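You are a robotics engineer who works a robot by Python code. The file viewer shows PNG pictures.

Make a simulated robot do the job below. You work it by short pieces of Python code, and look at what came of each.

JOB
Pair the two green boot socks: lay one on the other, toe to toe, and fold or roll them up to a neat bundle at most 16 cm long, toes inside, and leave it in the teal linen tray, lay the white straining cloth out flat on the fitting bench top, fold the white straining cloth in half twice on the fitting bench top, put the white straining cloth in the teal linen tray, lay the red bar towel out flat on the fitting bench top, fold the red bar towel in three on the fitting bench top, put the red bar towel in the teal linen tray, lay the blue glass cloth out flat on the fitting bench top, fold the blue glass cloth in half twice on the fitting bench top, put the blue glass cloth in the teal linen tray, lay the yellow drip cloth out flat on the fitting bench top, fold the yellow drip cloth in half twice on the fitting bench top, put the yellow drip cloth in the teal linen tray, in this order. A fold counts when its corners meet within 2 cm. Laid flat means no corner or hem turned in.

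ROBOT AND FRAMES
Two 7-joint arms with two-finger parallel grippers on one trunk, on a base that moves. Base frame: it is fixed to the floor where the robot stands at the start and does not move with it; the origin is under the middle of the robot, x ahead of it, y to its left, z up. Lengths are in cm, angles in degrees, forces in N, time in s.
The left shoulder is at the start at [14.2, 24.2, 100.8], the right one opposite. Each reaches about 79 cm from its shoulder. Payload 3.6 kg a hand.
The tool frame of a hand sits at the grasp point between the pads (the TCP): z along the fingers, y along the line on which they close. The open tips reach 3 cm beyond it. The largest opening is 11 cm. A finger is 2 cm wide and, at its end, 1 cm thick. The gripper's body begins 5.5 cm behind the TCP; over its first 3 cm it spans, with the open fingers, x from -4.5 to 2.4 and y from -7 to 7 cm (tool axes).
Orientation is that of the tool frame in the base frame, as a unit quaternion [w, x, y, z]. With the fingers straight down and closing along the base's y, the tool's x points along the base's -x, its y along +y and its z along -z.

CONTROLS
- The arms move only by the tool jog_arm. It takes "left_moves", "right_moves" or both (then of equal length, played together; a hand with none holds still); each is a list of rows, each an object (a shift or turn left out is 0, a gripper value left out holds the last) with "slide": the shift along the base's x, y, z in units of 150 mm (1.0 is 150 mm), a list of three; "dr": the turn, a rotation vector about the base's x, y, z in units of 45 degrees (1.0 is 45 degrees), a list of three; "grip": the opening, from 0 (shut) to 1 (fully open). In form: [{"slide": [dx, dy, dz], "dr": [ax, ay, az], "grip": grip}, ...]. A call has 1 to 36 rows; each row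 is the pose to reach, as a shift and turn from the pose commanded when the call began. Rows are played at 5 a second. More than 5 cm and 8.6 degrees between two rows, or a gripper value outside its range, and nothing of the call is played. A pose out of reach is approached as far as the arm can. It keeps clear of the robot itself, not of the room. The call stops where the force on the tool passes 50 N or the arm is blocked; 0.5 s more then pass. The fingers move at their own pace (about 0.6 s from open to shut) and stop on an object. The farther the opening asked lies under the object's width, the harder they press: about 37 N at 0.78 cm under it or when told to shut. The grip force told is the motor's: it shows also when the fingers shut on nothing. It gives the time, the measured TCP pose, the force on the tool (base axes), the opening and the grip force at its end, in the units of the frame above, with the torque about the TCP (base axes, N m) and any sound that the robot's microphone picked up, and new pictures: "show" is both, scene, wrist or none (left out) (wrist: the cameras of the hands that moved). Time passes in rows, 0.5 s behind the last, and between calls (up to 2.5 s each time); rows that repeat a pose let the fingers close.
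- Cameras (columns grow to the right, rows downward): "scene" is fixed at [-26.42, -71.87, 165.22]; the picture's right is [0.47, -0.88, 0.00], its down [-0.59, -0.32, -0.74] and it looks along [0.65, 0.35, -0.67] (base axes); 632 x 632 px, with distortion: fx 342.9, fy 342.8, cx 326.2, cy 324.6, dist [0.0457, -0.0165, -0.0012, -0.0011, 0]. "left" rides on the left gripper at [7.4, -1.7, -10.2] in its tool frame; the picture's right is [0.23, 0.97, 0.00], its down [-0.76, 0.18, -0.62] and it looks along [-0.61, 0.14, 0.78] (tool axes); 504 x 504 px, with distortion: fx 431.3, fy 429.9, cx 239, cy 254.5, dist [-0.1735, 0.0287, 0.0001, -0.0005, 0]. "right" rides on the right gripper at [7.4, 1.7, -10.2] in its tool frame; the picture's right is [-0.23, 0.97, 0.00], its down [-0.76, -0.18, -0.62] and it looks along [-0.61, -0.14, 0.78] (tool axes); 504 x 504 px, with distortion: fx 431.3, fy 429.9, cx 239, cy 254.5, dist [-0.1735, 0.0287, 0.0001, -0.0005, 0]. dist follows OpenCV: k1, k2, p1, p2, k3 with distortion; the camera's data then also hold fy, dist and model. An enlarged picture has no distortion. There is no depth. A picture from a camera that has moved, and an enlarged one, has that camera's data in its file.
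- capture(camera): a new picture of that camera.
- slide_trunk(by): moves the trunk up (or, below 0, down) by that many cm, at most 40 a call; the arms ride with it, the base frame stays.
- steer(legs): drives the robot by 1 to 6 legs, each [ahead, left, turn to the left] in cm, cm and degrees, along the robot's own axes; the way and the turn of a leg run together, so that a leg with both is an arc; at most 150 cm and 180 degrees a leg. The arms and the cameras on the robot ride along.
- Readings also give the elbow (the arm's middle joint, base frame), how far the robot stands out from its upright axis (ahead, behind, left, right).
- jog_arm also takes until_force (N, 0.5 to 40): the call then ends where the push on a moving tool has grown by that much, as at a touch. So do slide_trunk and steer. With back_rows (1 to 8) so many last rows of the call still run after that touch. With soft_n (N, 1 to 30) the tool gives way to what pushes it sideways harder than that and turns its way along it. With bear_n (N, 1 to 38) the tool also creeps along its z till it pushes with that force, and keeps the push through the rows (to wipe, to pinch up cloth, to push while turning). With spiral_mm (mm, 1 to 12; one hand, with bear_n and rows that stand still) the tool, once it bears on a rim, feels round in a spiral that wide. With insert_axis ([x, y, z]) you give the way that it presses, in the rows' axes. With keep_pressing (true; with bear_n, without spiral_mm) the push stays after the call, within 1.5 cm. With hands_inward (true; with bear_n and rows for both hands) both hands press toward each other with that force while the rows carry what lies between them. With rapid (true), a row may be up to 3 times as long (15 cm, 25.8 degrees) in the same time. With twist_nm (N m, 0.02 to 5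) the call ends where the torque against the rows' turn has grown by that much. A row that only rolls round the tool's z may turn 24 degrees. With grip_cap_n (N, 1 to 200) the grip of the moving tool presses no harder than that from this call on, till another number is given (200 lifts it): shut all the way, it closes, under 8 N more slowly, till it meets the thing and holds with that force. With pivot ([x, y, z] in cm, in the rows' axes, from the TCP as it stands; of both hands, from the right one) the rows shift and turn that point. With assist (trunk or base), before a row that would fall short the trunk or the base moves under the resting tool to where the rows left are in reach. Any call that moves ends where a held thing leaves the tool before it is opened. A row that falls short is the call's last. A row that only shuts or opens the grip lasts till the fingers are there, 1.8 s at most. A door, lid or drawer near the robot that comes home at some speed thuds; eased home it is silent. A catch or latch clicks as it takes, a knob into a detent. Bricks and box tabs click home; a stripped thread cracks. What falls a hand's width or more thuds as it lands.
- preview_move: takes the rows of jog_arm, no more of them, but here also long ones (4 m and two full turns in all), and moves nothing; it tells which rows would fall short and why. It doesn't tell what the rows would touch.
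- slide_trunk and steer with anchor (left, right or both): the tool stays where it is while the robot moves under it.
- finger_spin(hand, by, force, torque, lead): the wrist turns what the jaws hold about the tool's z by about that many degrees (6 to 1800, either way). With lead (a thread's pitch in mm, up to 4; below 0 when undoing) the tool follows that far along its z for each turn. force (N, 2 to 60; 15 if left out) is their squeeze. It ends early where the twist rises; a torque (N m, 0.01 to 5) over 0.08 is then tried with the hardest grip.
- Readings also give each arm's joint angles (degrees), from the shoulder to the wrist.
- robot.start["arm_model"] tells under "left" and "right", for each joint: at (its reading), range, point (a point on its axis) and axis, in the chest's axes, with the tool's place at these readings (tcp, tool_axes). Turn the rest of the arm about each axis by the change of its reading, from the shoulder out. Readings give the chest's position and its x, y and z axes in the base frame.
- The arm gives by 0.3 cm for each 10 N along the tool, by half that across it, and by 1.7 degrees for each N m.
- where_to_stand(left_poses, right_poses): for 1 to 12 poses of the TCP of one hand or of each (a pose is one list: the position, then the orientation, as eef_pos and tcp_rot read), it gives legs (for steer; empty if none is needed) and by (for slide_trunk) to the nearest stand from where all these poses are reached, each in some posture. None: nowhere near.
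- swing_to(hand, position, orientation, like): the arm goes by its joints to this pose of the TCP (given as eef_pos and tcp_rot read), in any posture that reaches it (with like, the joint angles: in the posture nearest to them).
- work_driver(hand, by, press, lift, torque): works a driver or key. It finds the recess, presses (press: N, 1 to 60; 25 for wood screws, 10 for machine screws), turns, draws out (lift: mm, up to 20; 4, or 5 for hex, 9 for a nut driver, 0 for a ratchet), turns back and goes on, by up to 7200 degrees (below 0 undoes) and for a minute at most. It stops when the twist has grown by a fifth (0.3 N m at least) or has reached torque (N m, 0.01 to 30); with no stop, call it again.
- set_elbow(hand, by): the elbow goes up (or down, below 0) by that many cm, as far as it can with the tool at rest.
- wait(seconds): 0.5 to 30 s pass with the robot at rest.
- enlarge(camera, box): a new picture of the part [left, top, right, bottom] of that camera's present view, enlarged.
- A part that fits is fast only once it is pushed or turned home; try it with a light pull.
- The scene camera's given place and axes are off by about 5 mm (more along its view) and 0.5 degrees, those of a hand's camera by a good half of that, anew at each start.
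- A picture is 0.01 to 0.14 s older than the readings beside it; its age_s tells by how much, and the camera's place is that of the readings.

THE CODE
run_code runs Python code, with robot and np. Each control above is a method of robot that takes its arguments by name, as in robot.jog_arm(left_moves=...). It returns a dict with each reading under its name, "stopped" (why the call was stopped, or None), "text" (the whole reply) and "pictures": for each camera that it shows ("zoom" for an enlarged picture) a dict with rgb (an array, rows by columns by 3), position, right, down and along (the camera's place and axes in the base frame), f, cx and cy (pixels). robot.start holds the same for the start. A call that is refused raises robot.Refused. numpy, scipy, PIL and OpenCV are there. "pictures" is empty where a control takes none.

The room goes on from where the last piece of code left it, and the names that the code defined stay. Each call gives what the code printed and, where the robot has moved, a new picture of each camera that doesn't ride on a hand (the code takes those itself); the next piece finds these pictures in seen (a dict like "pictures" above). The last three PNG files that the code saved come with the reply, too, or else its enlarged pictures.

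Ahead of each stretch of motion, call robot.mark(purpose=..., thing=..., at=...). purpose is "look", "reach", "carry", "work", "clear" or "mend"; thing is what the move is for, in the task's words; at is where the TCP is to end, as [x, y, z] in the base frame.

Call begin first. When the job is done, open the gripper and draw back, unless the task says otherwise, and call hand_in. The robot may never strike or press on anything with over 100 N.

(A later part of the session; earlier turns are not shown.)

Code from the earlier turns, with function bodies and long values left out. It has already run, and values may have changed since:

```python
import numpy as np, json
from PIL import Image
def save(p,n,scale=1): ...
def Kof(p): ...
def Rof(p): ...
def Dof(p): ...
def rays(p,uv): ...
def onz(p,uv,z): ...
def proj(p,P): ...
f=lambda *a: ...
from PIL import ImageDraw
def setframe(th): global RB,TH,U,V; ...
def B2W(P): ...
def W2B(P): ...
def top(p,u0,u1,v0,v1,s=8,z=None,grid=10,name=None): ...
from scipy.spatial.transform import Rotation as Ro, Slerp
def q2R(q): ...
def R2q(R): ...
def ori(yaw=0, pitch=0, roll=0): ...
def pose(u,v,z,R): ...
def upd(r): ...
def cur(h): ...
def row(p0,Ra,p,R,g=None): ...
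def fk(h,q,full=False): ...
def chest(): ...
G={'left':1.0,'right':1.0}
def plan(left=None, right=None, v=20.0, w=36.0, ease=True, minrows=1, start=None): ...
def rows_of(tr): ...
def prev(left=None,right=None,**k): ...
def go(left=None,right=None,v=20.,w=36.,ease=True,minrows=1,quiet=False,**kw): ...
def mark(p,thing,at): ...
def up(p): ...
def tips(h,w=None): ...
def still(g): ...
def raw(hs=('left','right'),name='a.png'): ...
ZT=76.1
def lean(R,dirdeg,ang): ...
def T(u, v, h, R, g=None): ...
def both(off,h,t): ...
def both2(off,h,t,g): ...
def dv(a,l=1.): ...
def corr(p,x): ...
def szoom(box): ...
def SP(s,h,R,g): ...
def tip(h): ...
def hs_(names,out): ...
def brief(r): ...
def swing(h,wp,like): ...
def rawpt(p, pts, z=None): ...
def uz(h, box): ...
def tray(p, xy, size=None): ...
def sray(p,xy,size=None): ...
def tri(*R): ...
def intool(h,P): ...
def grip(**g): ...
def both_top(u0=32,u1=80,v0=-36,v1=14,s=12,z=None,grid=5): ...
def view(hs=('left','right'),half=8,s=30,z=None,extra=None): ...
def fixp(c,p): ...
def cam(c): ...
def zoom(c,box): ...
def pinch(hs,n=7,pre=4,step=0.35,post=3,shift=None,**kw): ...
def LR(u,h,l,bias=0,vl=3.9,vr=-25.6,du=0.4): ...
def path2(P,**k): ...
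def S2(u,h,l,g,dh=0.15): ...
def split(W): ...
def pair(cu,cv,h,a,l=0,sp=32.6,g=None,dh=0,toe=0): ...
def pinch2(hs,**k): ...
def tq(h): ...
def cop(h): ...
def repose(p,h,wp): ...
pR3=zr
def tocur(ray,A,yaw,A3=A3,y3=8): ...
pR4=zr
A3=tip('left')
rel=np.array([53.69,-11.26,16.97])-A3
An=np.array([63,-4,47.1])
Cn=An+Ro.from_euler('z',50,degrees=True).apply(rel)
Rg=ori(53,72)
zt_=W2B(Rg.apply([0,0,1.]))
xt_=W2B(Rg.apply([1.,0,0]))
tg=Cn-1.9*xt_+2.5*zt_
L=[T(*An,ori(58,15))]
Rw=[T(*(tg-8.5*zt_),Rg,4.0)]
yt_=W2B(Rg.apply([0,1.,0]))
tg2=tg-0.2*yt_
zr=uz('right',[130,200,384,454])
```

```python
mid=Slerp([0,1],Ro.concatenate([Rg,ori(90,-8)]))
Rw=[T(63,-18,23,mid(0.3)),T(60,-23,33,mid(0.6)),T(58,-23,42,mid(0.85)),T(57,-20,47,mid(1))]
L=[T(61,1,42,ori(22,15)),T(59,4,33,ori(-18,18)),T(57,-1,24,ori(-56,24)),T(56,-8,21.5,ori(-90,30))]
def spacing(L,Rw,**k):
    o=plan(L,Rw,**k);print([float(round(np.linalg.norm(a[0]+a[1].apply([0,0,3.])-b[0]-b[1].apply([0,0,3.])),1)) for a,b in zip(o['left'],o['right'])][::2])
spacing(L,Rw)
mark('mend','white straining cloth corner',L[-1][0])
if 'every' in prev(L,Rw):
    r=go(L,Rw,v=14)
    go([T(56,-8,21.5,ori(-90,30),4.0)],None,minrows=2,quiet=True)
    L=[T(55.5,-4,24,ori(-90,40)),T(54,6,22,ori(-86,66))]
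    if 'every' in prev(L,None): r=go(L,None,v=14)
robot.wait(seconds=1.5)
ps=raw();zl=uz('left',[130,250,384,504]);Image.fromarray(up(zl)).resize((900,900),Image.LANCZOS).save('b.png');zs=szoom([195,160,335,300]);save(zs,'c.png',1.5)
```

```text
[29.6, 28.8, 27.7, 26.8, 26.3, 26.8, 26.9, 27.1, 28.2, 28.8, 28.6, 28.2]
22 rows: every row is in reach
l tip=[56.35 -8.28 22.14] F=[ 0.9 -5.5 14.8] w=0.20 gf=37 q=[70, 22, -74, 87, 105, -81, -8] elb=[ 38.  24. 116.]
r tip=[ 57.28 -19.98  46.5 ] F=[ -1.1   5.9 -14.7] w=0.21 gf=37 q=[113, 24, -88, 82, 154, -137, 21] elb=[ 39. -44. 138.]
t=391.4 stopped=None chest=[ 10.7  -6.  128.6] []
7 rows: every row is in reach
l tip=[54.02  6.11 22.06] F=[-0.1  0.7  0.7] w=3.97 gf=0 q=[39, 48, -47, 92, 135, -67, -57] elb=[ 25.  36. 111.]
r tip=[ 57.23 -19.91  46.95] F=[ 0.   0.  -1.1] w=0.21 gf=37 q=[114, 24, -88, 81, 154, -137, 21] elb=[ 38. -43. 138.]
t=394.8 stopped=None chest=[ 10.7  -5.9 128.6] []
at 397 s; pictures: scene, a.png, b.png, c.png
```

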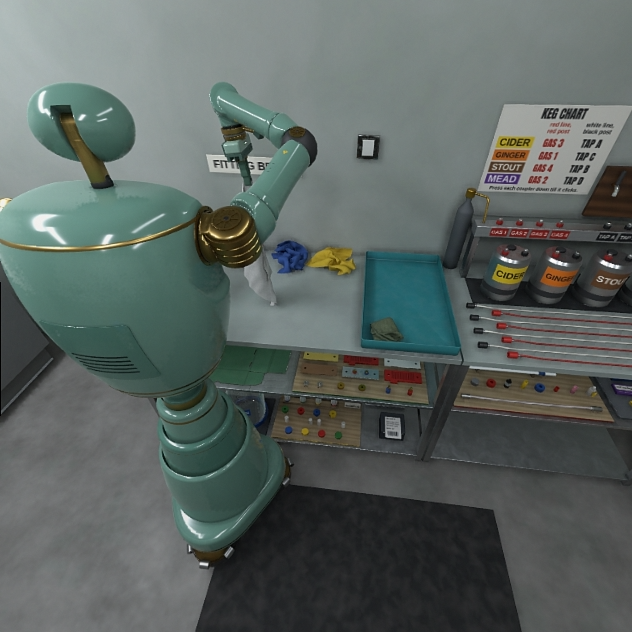

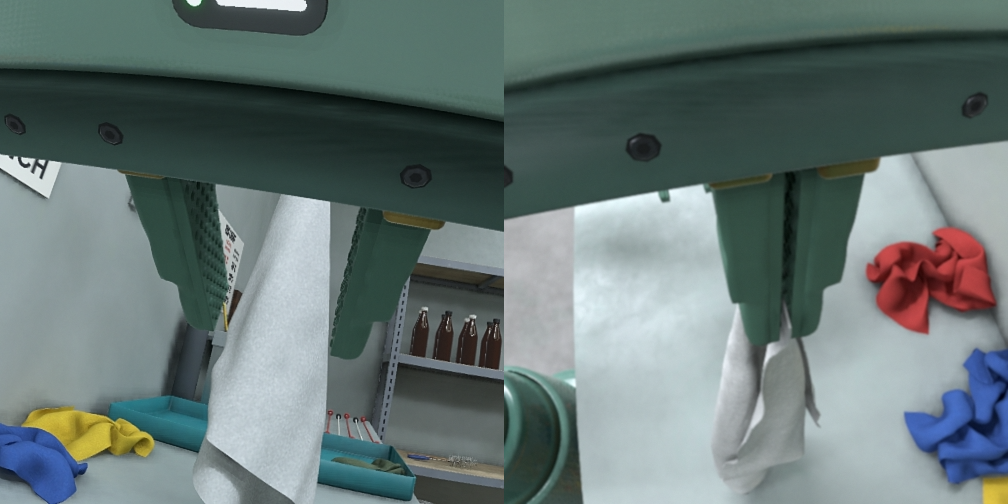

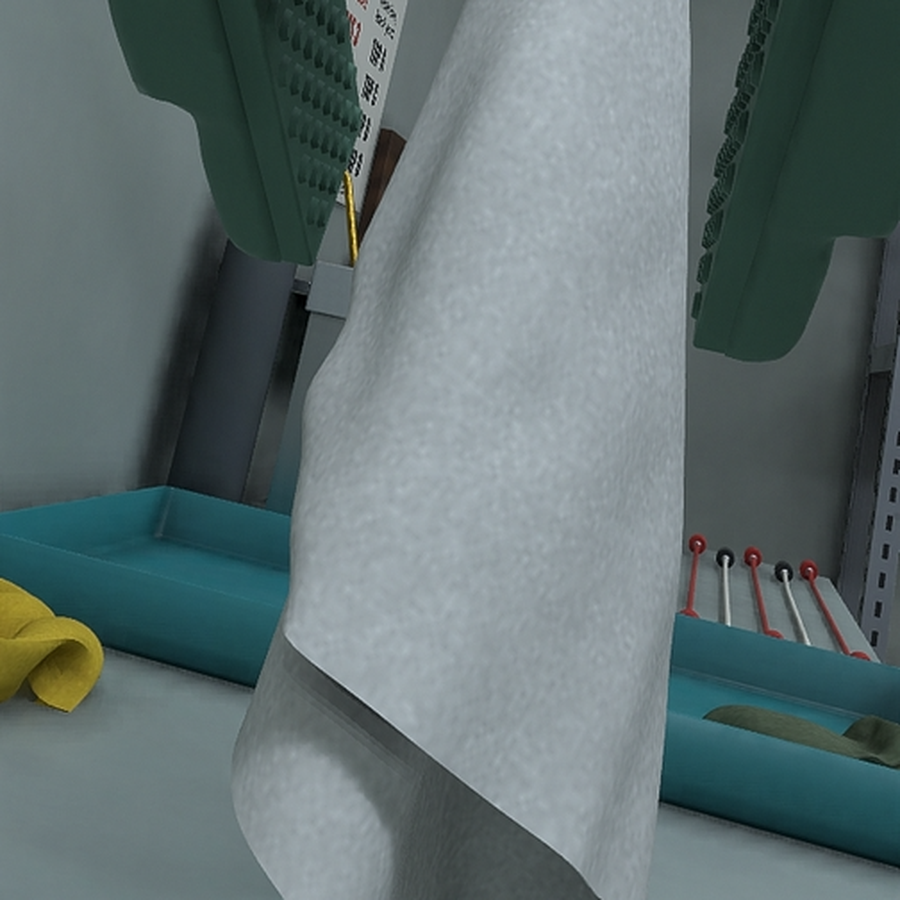

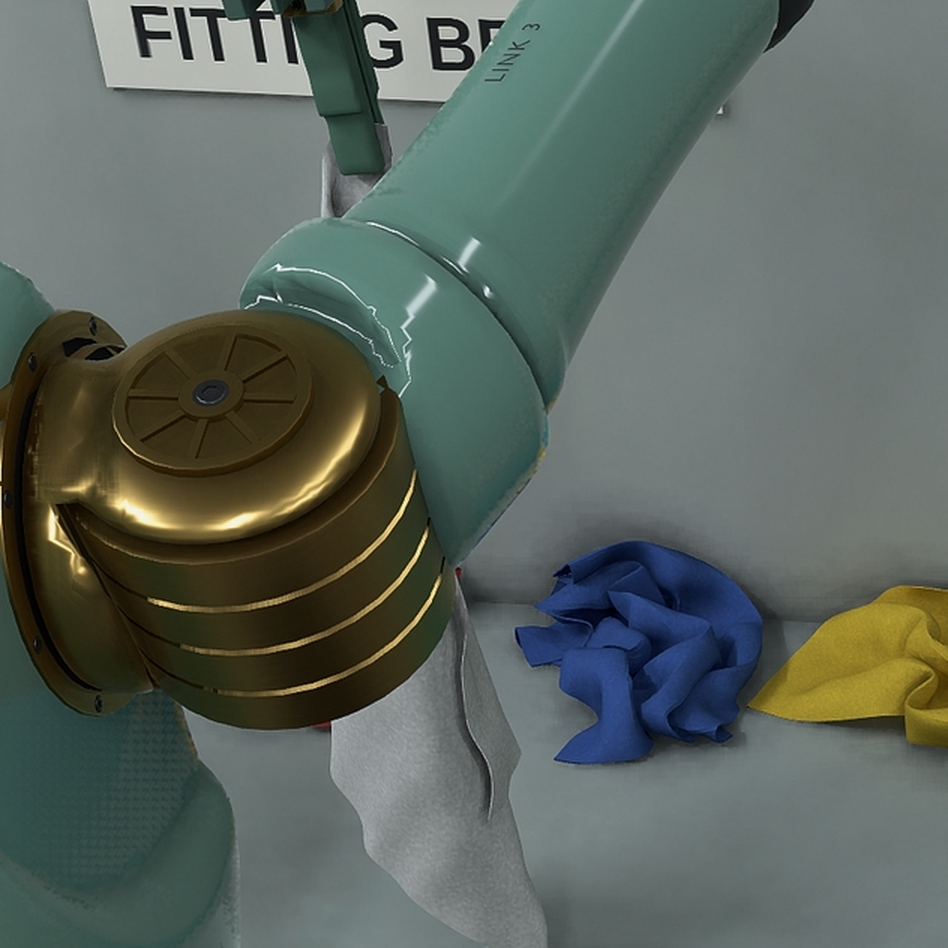

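```python
zr=uz('right',[170,300,374,504]);Image.fromarray(up(zr)).resize((900,900),Image.LANCZOS).save('a.png')
print(tri(tray(zl,(285,635),900),tray(ps['right'],(819-504,427))))
I=Image.open('a.png');d=ImageDraw.Draw(I)
for xy,col in(((285,635),'red'),((420,742),'lime'),((570,860),'cyan')):
    o,dd=tray(zl,xy,900)
    for t in range(26,48,3):
        uv=(503-proj(zr,B2W(o+dd*t))[0])*900/504;d.ellipse([uv[0]-3,uv[1]-3,uv[0]+3,uv[1]+3],fill=col);d.text(tuple(uv+4),str(t),fill=col)
    print(col,[(t,(o+dd*t-[0,0,ZT]).round(1).tolist()) for t in(32,35,38,41)])
I.save('a.png')
```

```text
(array([ 62.75, -20.79,  11.74]), [0.66, 0.66])
red [(32, [59.2, -9.4, 14.1]), (35, [59.9, -12.2, 13.5]), (38, [60.7, -15.1, 12.9]), (41, [61.4, -17.9, 12.3])]
lime [(32, [56.1, -9.7, 12.8]), (35, [56.5, -12.5, 12.0]), (38, [56.9, -15.4, 11.3]), (41, [57.3, -18.3, 10.6])]
cyan [(32, [52.7, -9.6, 11.5]), (35, [52.8, -12.5, 10.6]), (38, [52.9, -15.3, 9.8]), (41, [53.0, -18.2, 8.9])]
at 397 s; pictures: a.png
```

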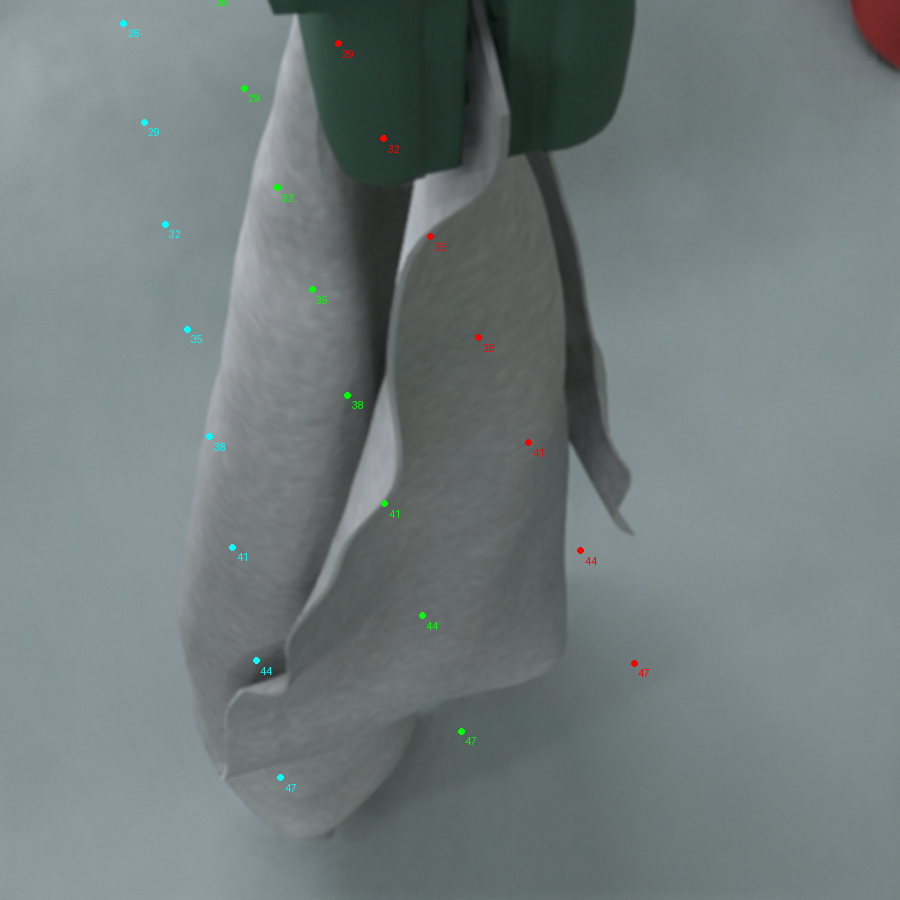

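```python
A=tip('right');C1=np.array([62.3,-20,13.5]);An=np.array([60,-14,49])
Cn=An+Ro.from_euler('z',168,degrees=True).apply(C1-A);print(Cn)
Rw=[T(58,-18,49,lean(ori(150),0,6)),T(59,-16,49,lean(ori(205),0,10)),T(*An,lean(ori(258),0,12))]
L=[T(53,2,22,ori(-80,68))]
if 'every' in prev(L,Rw): r=go(L,Rw,v=12,w=32)
robot.wait(seconds=2)
ps=raw();zl=uz('left',[130,250,384,504]);Image.fromarray(up(zl)).resize((900,900),Image.LANCZOS).save('b.png');zr=uz('right',[170,300,374,504]);Image.fromarray(up(zr)).resize((900,900),Image.LANCZOS).save('c.png')
```

```text
[ 55.06 -12.86  15.55]
25 rows: every row is in reach
l tip=[52.87  1.76 22.02] F=[-1.5  0.4 -0.8] w=3.97 gf=0 q=[35, 46, -48, 100, 123, -52, -53] elb=[ 24.  36. 109.]
r tip=[ 59.82 -14.04  49.04] F=[-0.3 -0.5  0.1] w=0.21 gf=37 q=[101, 17, -64, 82, 140, -145, -138] elb=[ 41. -40. 133.]
t=403.3 stopped=None chest=[ 10.7  -5.9 128.7] []
at 405 s; pictures: scene, a.png, b.png, c.png
```

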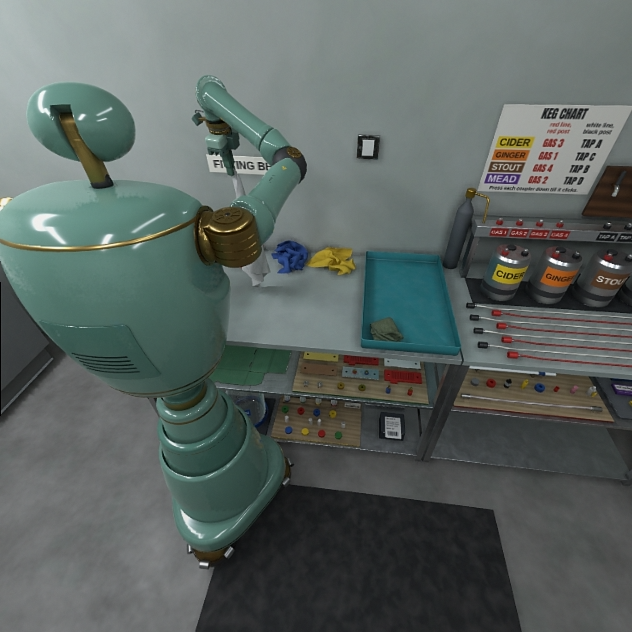

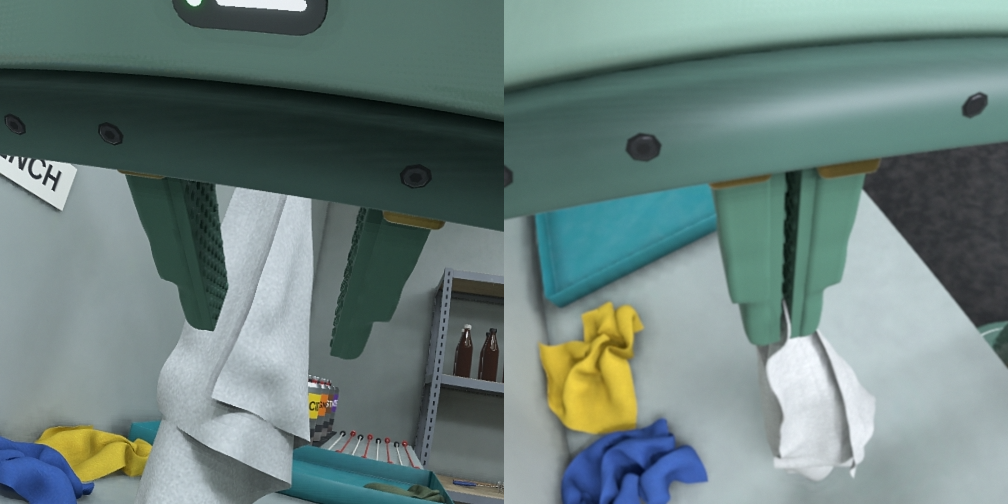

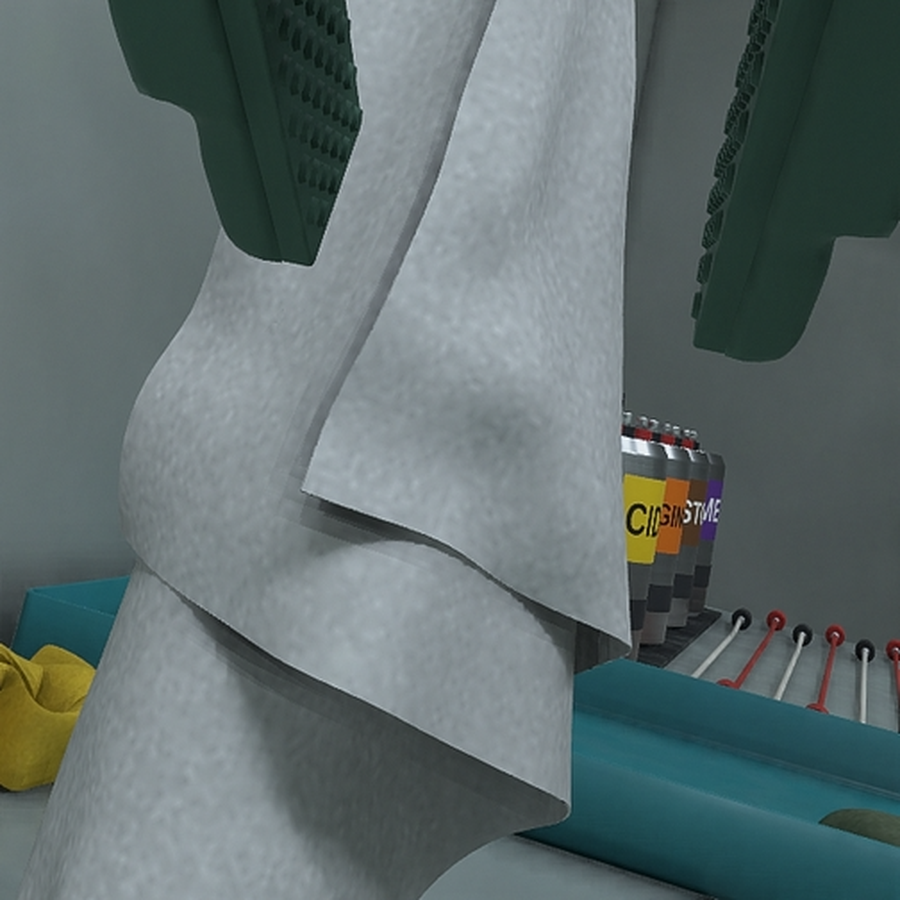

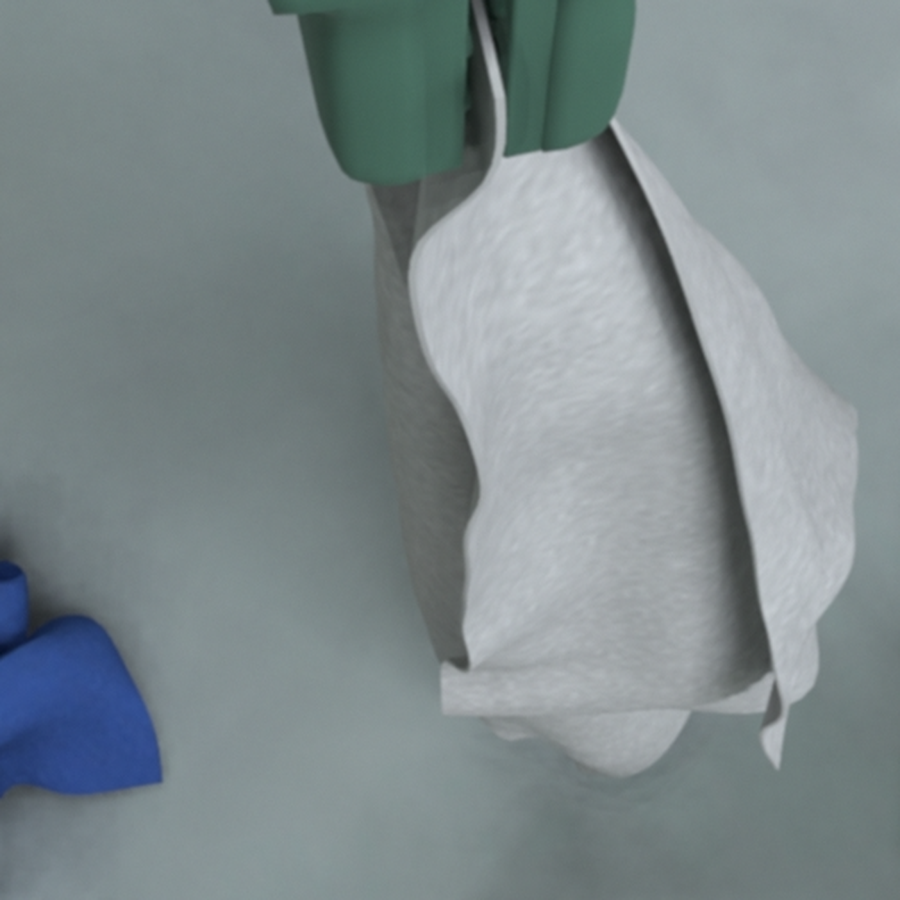

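```python
C1,e=tri(tray(zl,(302,491),900),tray(zr,(779,769),900));print(C1,e)
print(tri(tray(zl,(630,650),900),tray(zr,(857,420),900)))
print(tri(tray(zl,(490,575),900),tray(zr,(850,575),900)))
print(tri(tray(zl,(380,310),900),tray(zr,(770,660),900)))
print(tri(tray(zl,(568,815),900),tray(zr,(815,680),900)))
print(W2B(zl['position']))
```

```text
[ 59.32 -10.24  17.63] [0.04, 0.04]
(array([ 53.38, -16.19,  15.62]), [0.01, 0.01])
(array([ 55.82, -12.98,  16.75]), [0.15, 0.15])
(array([ 58.8 , -11.71,  21.35]), [0.26, 0.26])
(array([ 55.45, -12.15,  12.94]), [1.97, 1.97])
[49.14 16.48 96.11]
at 405 s; pictures: none, as the robot has not moved
```

```python
A=tip('right');An=np.array([52,-16,49]);Rz=Ro.from_euler('z',27,degrees=True)
Cn=An+Rz.apply(C1-A);print(Cn)
Rg=ori(-107,74);zt_=W2B(Rg.apply([0,0,1.]));xt_=W2B(Rg.apply([1.,0,0]));yt_=W2B(Rg.apply([0,1.,0]))
tg=Cn-1.9*xt_+2.4*zt_
Rw=[T(*An,Ro.from_euler('z',27,degrees=True)*lean(ori(258),0,12))];L=[T(*(tg-8*zt_),Rg,3.2)]
if 'every' in prev(L,Rw): r=go(L,Rw,v=8,w=18)
robot.wait(seconds=2)
ps=raw();zl=uz('left',[130,250,384,504]);Image.fromarray(up(zl)).resize((900,900),Image.LANCZOS).save('b.png');zr=uz('right',[170,300,374,504]);Image.fromarray(up(zr)).resize((900,900),Image.LANCZOS).save('c.png')
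print((503-proj(zl,B2W(Cn+[0,0,ZT])))*900/504)
```

```text
[ 49.84 -12.84  17.59]
5 rows: every row is in reach
l tip=[51.32 -8.09 20.91] F=[ 0.3  0.7 -0.5] w=3.29 gf=0 q=[46, 23, -54, 74, 141, -83, -62] elb=[ 32.  25. 107.]
r tip=[ 51.96 -15.88  49.07] F=[ 0.1  0.6 -0.3] w=0.21 gf=37 q=[99, 27, -60, 104, 149, -144, -151] elb=[ 39. -46. 132.]
t=407.8 stopped=None chest=[ 10.7  -5.9 128.7] []
[[481.74 553.93]]
at 410 s; pictures: scene, a.png, b.png, c.png
```

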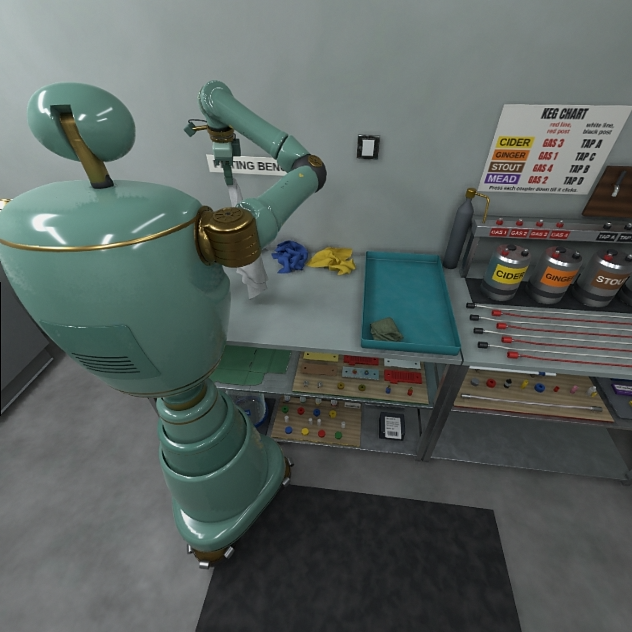

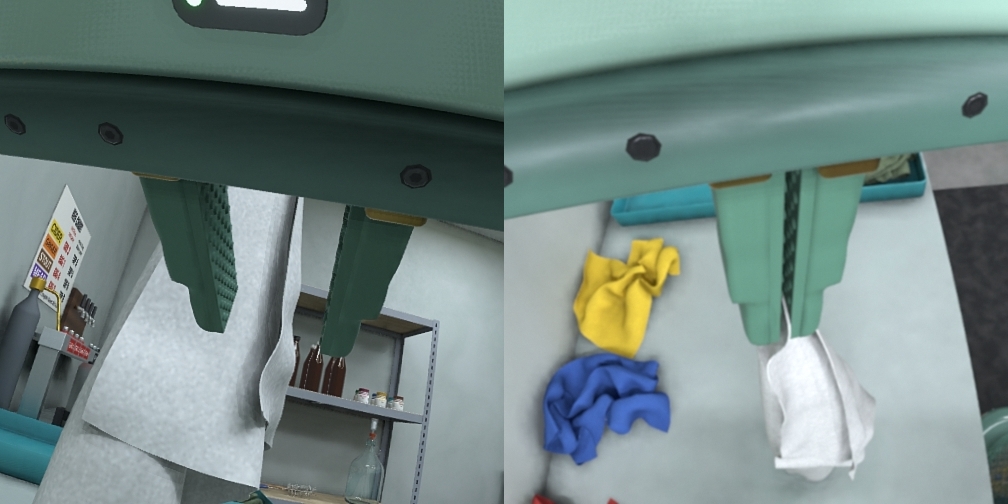

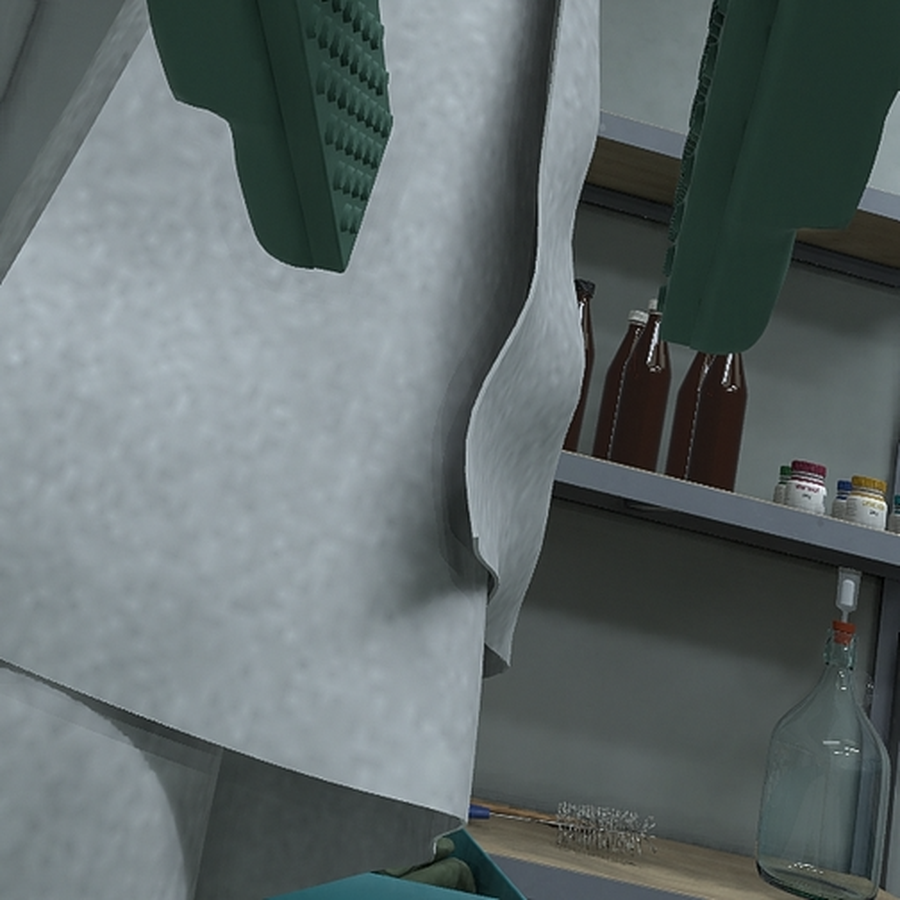

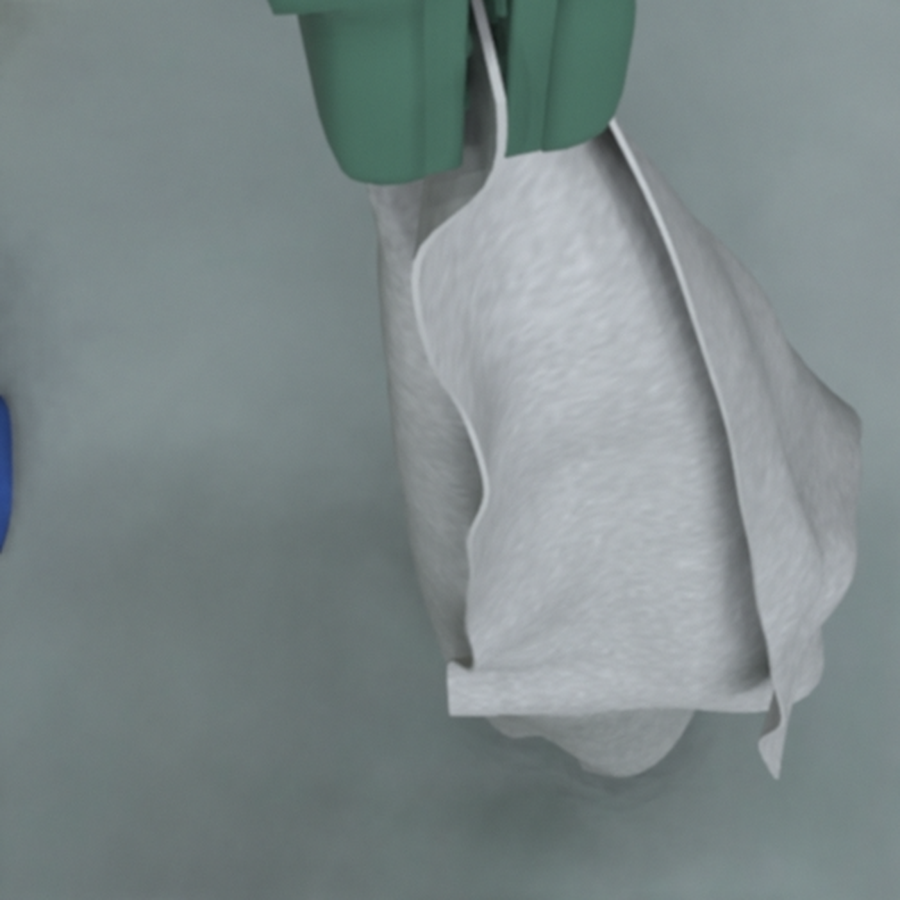

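```python
C1,e=tri(tray(zl,(476,556),900),tray(zr,(777,779),900));print(C1,e)
tg=C1-1.8*xt_+2.0*zt_-0.25*yt_
r=go([T(*tg,Rg,2.8)],None,v=7)
zl=uz('left',[130,200,384,454]);Image.fromarray(up(zl)).resize((900,900),Image.LANCZOS).save('b.png')
r=grip(left=0);ps=raw()
```

```text
[ 49.88 -12.49  17.55] [0.11, 0.11]
l tip=[ 49.   -14.73  18.72] F=[ 0.3 -0.   0.1] w=2.83 gf=0 q=[45, 16, -58, 72, 134, -75, -65] elb=[ 31.  21. 106.]
r tip=[ 51.98 -15.89  49.08] F=[-0.1 -0.4  0.1] w=0.21 gf=37 q=[99, 27, -60, 104, 149, -144, -151] elb=[ 39. -46. 132.]
t=412.0 stopped=None chest=[ 10.6  -6.1 128.5] []
l tip=[ 49.15 -14.8   18.74] F=[ 0.2 -0.1 -0.4] w=0.17 gf=38 q=[45, 16, -58, 72, 134, -75, -65] elb=[ 31.  21. 106.]
r tip=[ 51.98 -15.89  49.07] F=[ 0.9  0.4 -0.3] w=0.21 gf=37 q=[99, 27, -60, 104, 149, -144, -151] elb=[ 39. -46. 132.]
t=413.5 stopped=None chest=[ 10.6  -6.1 128.5] ['left_mean force: [-0.12, 0.06, -0.22]', 'right_mean force: [-0.09, -0.2, -0.11]']
at 414 s; pictures: scene, b.png, a.png
```

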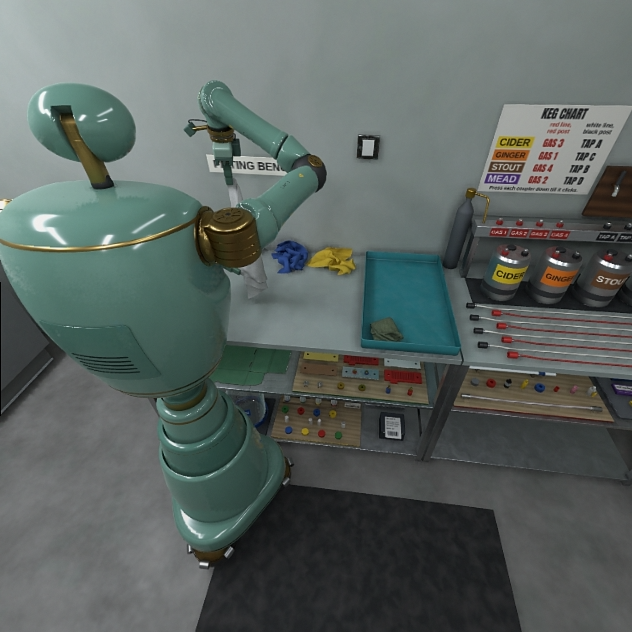

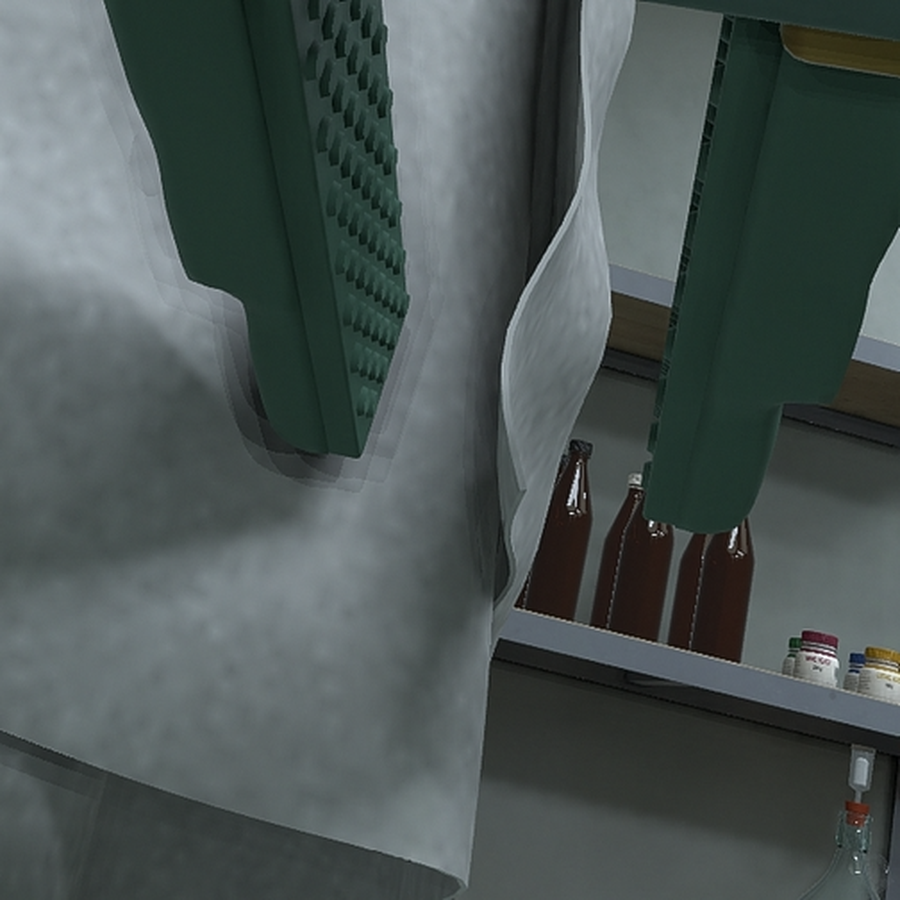

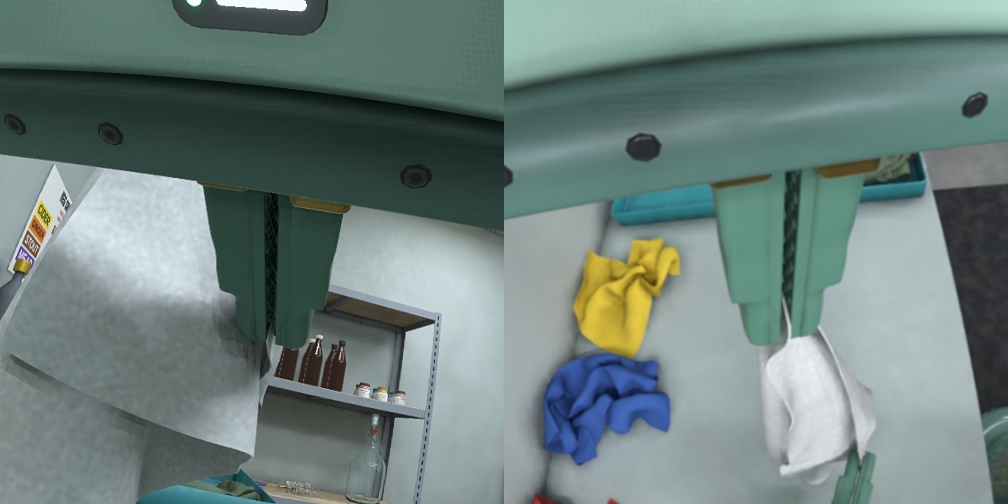

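```python
Rw=[T(51.5,-17,47,lean(ori(235),0,8)),T(51,-19,45,lean(ori(185),0,5)),T(50,-22,42,ori(135)),T(48,-24,39,ori(100)),T(46,-24.8,37.5,ori(90))]
L=[T(49,-9,21,ori(-102,66)),T(49,-4,24,ori(-97,52)),T(49,1,28,ori(-93,34)),T(48,5,33,ori(-90,15)),T(46,6.8,37.5,ori(-90,0))]
spacing(L,Rw)
mark('work','lay out the white straining cloth',Rw[-1][0])
if 'every' in prev(L,Rw): r=go(L,Rw,v=12,w=34)
robot.wait(seconds=1)
ps=raw();zs=szoom([180,180,320,320]);save(zs,'c.png',1.3)
```

```text
[30.5, 29.9, 28.9, 28.0, 27.2, 26.6, 26.2, 25.9, 25.9, 26.1, 26.5, 27.2, 28.3, 29.5, 31.1]
29 rows: right hand would fall short: row 26, 27, 28, 29 (row 26: joint 6, 7 at its end (1 is at the shoulder); short by 0.4 cm and 142.0 degrees; another posture of the arm reaches the last pose; with assist the robot looks for a place from which the rows are in reach)
at 415 s; pictures: scene, a.png, c.png
```

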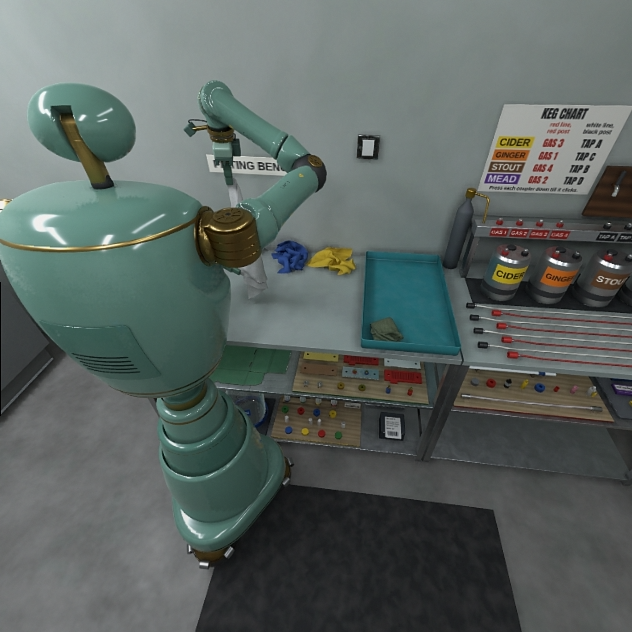

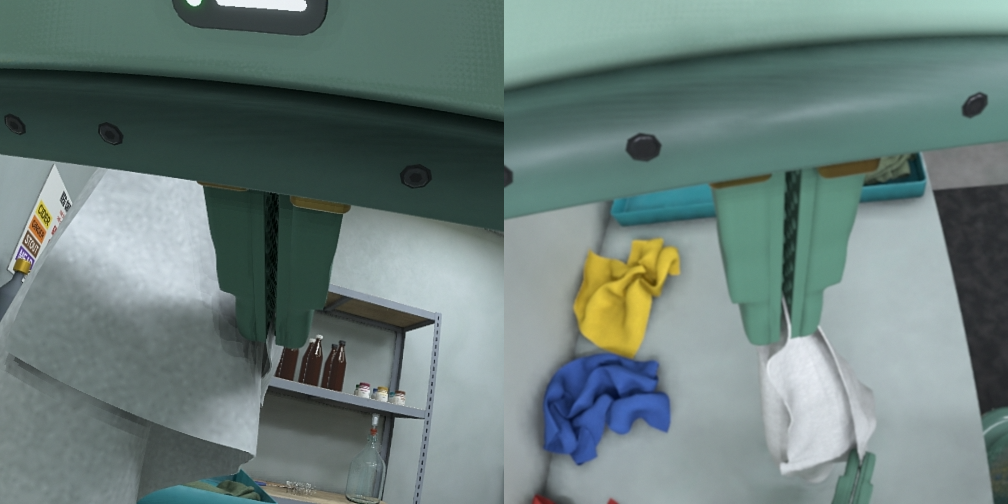

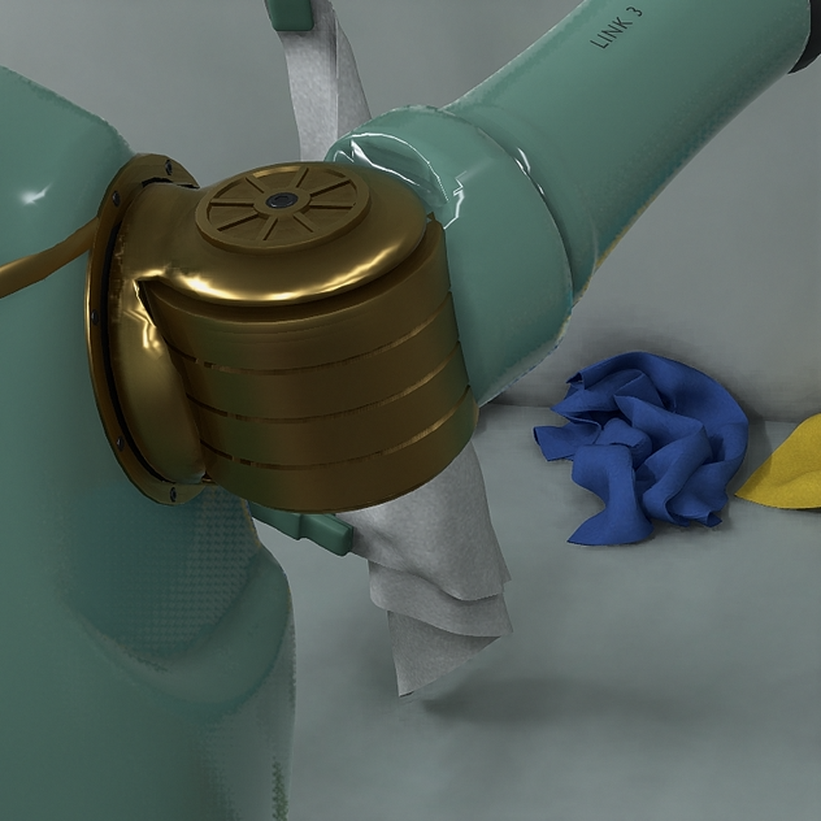

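```python
def rows_of(tr):
    out=[];last=np.zeros(3)
    for p,R,g in tr[1:]:
        d=row(tr[0][0],tr[0][1],p,R,g);v=np.array(d['dr'])*45;a=np.linalg.norm(v)
        if a>1e-6:
            alt=v*(a-360)/a
            if np.linalg.norm(alt-last)<np.linalg.norm(v-last):v=alt
        last=v;d['dr']=[float(x) for x in v/45];out.append(d)
    return out
def go(left=None,right=None,v=20.,w=36.,ease=True,minrows=1,quiet=False,**kw):
    out=plan(left,right,v,w,ease,minrows);N=len(next(iter(out.values())))-1;i=0
    big=max(np.linalg.norm(d['dr'])*45 for tr in out.values() for d in rows_of(tr))
    nch=max(int(np.ceil(N/36)),int(np.ceil(big/170)),1);sz=int(np.ceil(N/nch))
    while i<N:
        j=min(N,i+sz)
        r=upd(robot.jog_arm(**{h+'_moves':rows_of(tr[i:j+1]) for h,tr in out.items()},**kw))
        for h,tr in out.items(): G[h]=float(tr[j][2])
        i=j
        if r['stopped'] or 'out of reach' in r['text']:quiet=False;break
    if not quiet:brief(r)
    return r
if 'every' in prev(L,Rw): r=go(L,Rw,v=12,w=34)
robot.wait(seconds=1)
ps=raw();zs=szoom([180,180,320,320]);save(zs,'c.png',1.3)
```

```text
29 rows: every row is in reach
l tip=[45.69  7.06 37.37] F=[-0.1  0.2 -0.4] w=0.17 gf=37 q=[105, 37, -87, 118, 141, -118, 31] elb=[ 37.  31. 133.]
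r tip=[ 46.02 -24.69  37.37] F=[-0.9 -0.2 -0.5] w=0.21 gf=37 q=[128, 44, -116, 121, 137, -91, 5] elb=[ 31. -54. 140.]
t=423.0 stopped=None chest=[ 10.6  -6.1 128.5] []
at 425 s; pictures: scene, a.png, c.png
```

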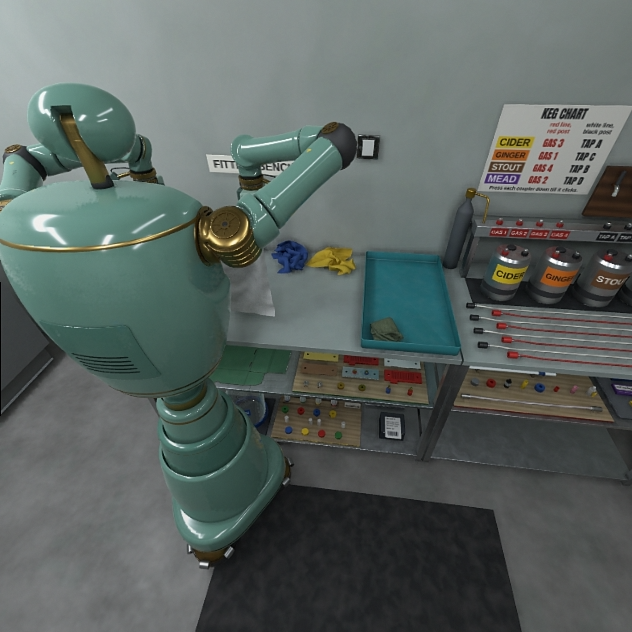

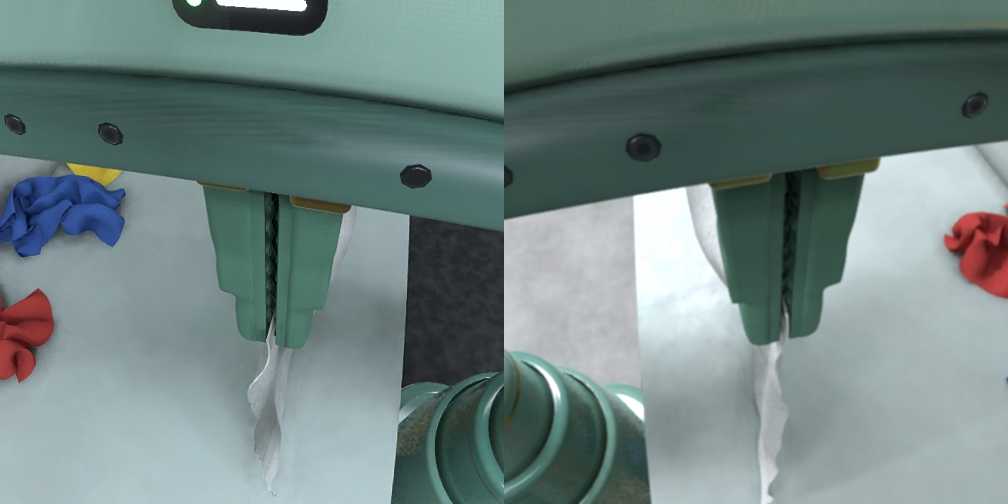

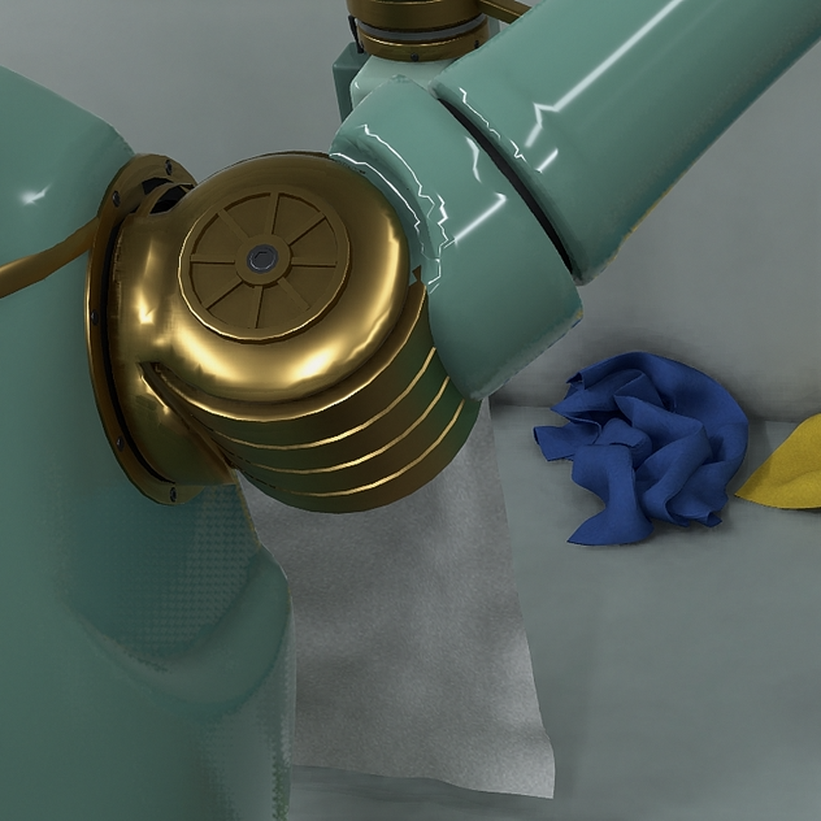

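```python
k1=dict(sp=32.0)
L,Rw=split([pair(34,-9,37,0,-6,**k1),pair(29.8,-9,34,0,-10,**k1),pair(29.8,-9,27,0,-10,**k1),pair(38,-9,19,0,-8,**k1),pair(48,-9,12,0,-8,**k1),pair(57,-9,7,0,-6,**k1)])
mark('work','lay the white straining cloth flat',pair(69,-9,1,0,-10,**k1)[1][0])
if 'every' in prev(L,Rw):
    r=go(L,Rw,v=14)
    r=upd(robot.slide_trunk(by=-14,anchor='both'));brief(r)
    L,Rw=split([pair(63,-9,3.5,0,-10,**k1),pair(69,-9,0.8,0,-10,**k1)])
    if 'every' in prev(L,Rw): r=go(L,Rw,v=10)
ps=raw()
```

```text
16 rows: every row is in reach
l tip=[57.2   6.93  7.17] F=[ 0.2  0.  -0.5] w=0.17 gf=37 q=[68, 20, -87, 66, 101, -95, -14] elb=[ 38.  23. 114.]
r tip=[ 56.82 -25.15   6.99] F=[ 0.2 -0.4  0.2] w=0.21 gf=37 q=[82, 24, -116, 68, 116, -71, -26] elb=[ 39. -43. 120.]
t=430.5 stopped=None chest=[ 10.6  -6.1 128.5] []
l tip=[57.25  7.06  7.2 ] F=[-0.5  0.4 -0.3] w=0.17 gf=37 q=[88, 31, -86, 93, 119, -111, 8] elb=[ 42.  28. 108.]
r tip=[ 56.84 -25.01   6.99] F=[-0.6  0.   0.7] w=0.21 gf=36 q=[108, 34, -117, 96, 123, -80, -10] elb=[ 42. -49. 116.]
t=433.4 stopped=None chest=[ 14.4  -6.5 114.7] []
5 rows: left hand would fall short: row 5 (row 5: the arm is stretched; short by 0.4 cm and 0.0 degrees; the last pose is in reach with the trunk moved by -10.0 cm; with assist the robot looks for a place from which the rows are in reach)
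right hand would fall short: row 5 (row 5: the arm is stretched; short by 0.4 cm and 0.0 degrees; the last pose is in reach with the trunk moved by -10.0 cm; with assist the robot looks for a place from which the rows are in reach)
at 433 s; pictures: scene, a.png
```

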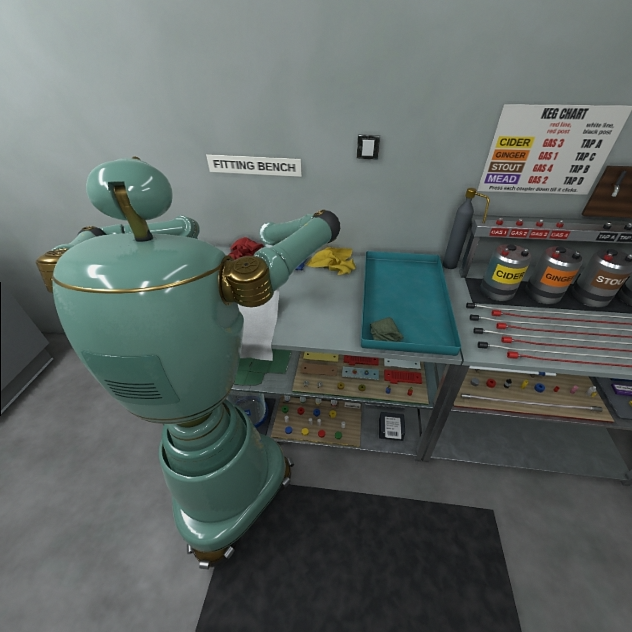

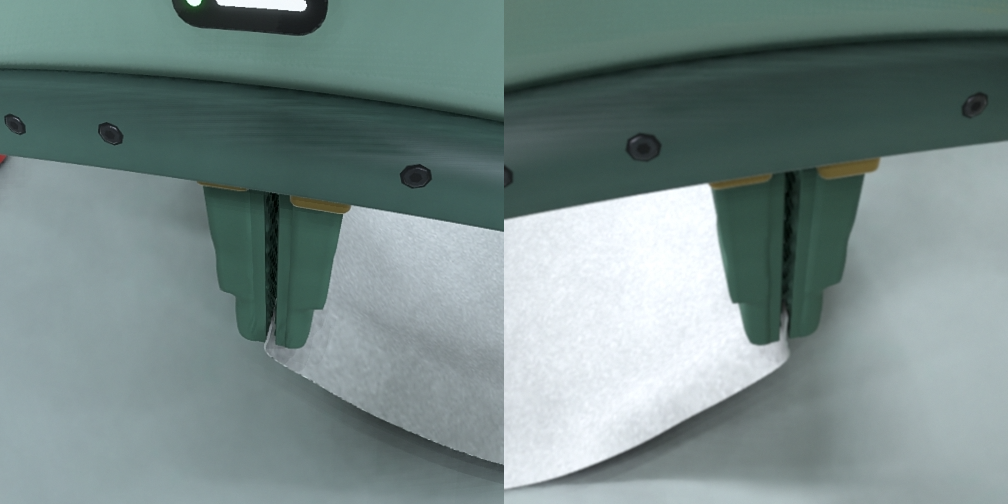

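```python
L,Rw=split([pair(63,-9,3.5,0,-6,**k1),pair(69,-9,0.7,0,-4,**k1)])
if 'every' in prev(L,Rw):
    r=go(L,Rw,v=10)
    mark('clear','white straining cloth',T(52,-30,26,ori(90))[0])
    L,Rw=split([pair(70,-9,0.9,0,3,g=2.8,**k1)]);go(L,Rw,minrows=3,quiet=True)
    L,Rw=split([pair(73.3,-9,0.95,0,10,g=2.8,**k1),pair(73,-9,5,0,10,**k1),pair(63,-9,17,0,2,sp=36,g=4),pair(51,-9,27,0,0,sp=40,g=4.8)])
    if 'every' in prev(L,Rw): r=go(L,Rw,v=14)
ps=both_top(u0=30,u1=78,v0=-34,v1=16)
```

```text
5 rows: every row is in reach
l tip=[68.99  6.88  0.61] F=[0.1 0.3 0.3] w=0.17 gf=37 q=[82, 12, -80, 47, 106, -103, -23] elb=[ 44.  18. 105.]
r tip=[ 69.24 -25.27   1.07] F=[-1.4  0.5  5.4] w=0.21 gf=37 q=[93, 17, -109, 49, 126, -84, -34] elb=[ 45. -40. 109.]
t=435.6 stopped=None chest=[ 14.3  -6.5 114.8] []
11 rows: every row is in reach
l tip=[50.91 11.16 27.1 ] F=[0.8 0.9 0. ] w=4.76 gf=0 q=[120, 44, -89, 116, 148, -122, 25] elb=[ 38.  34. 121.]
r tip=[ 51.01 -28.94  26.94] F=[-0.4 -0.4  0.8] w=4.79 gf=0 q=[140, 50, -116, 118, 144, -99, 0] elb=[ 32. -56. 126.]
t=441.5 stopped=None chest=[ 14.4  -6.4 114.6] []
at 441 s; pictures: scene, t2.png, a.png, b.png
```

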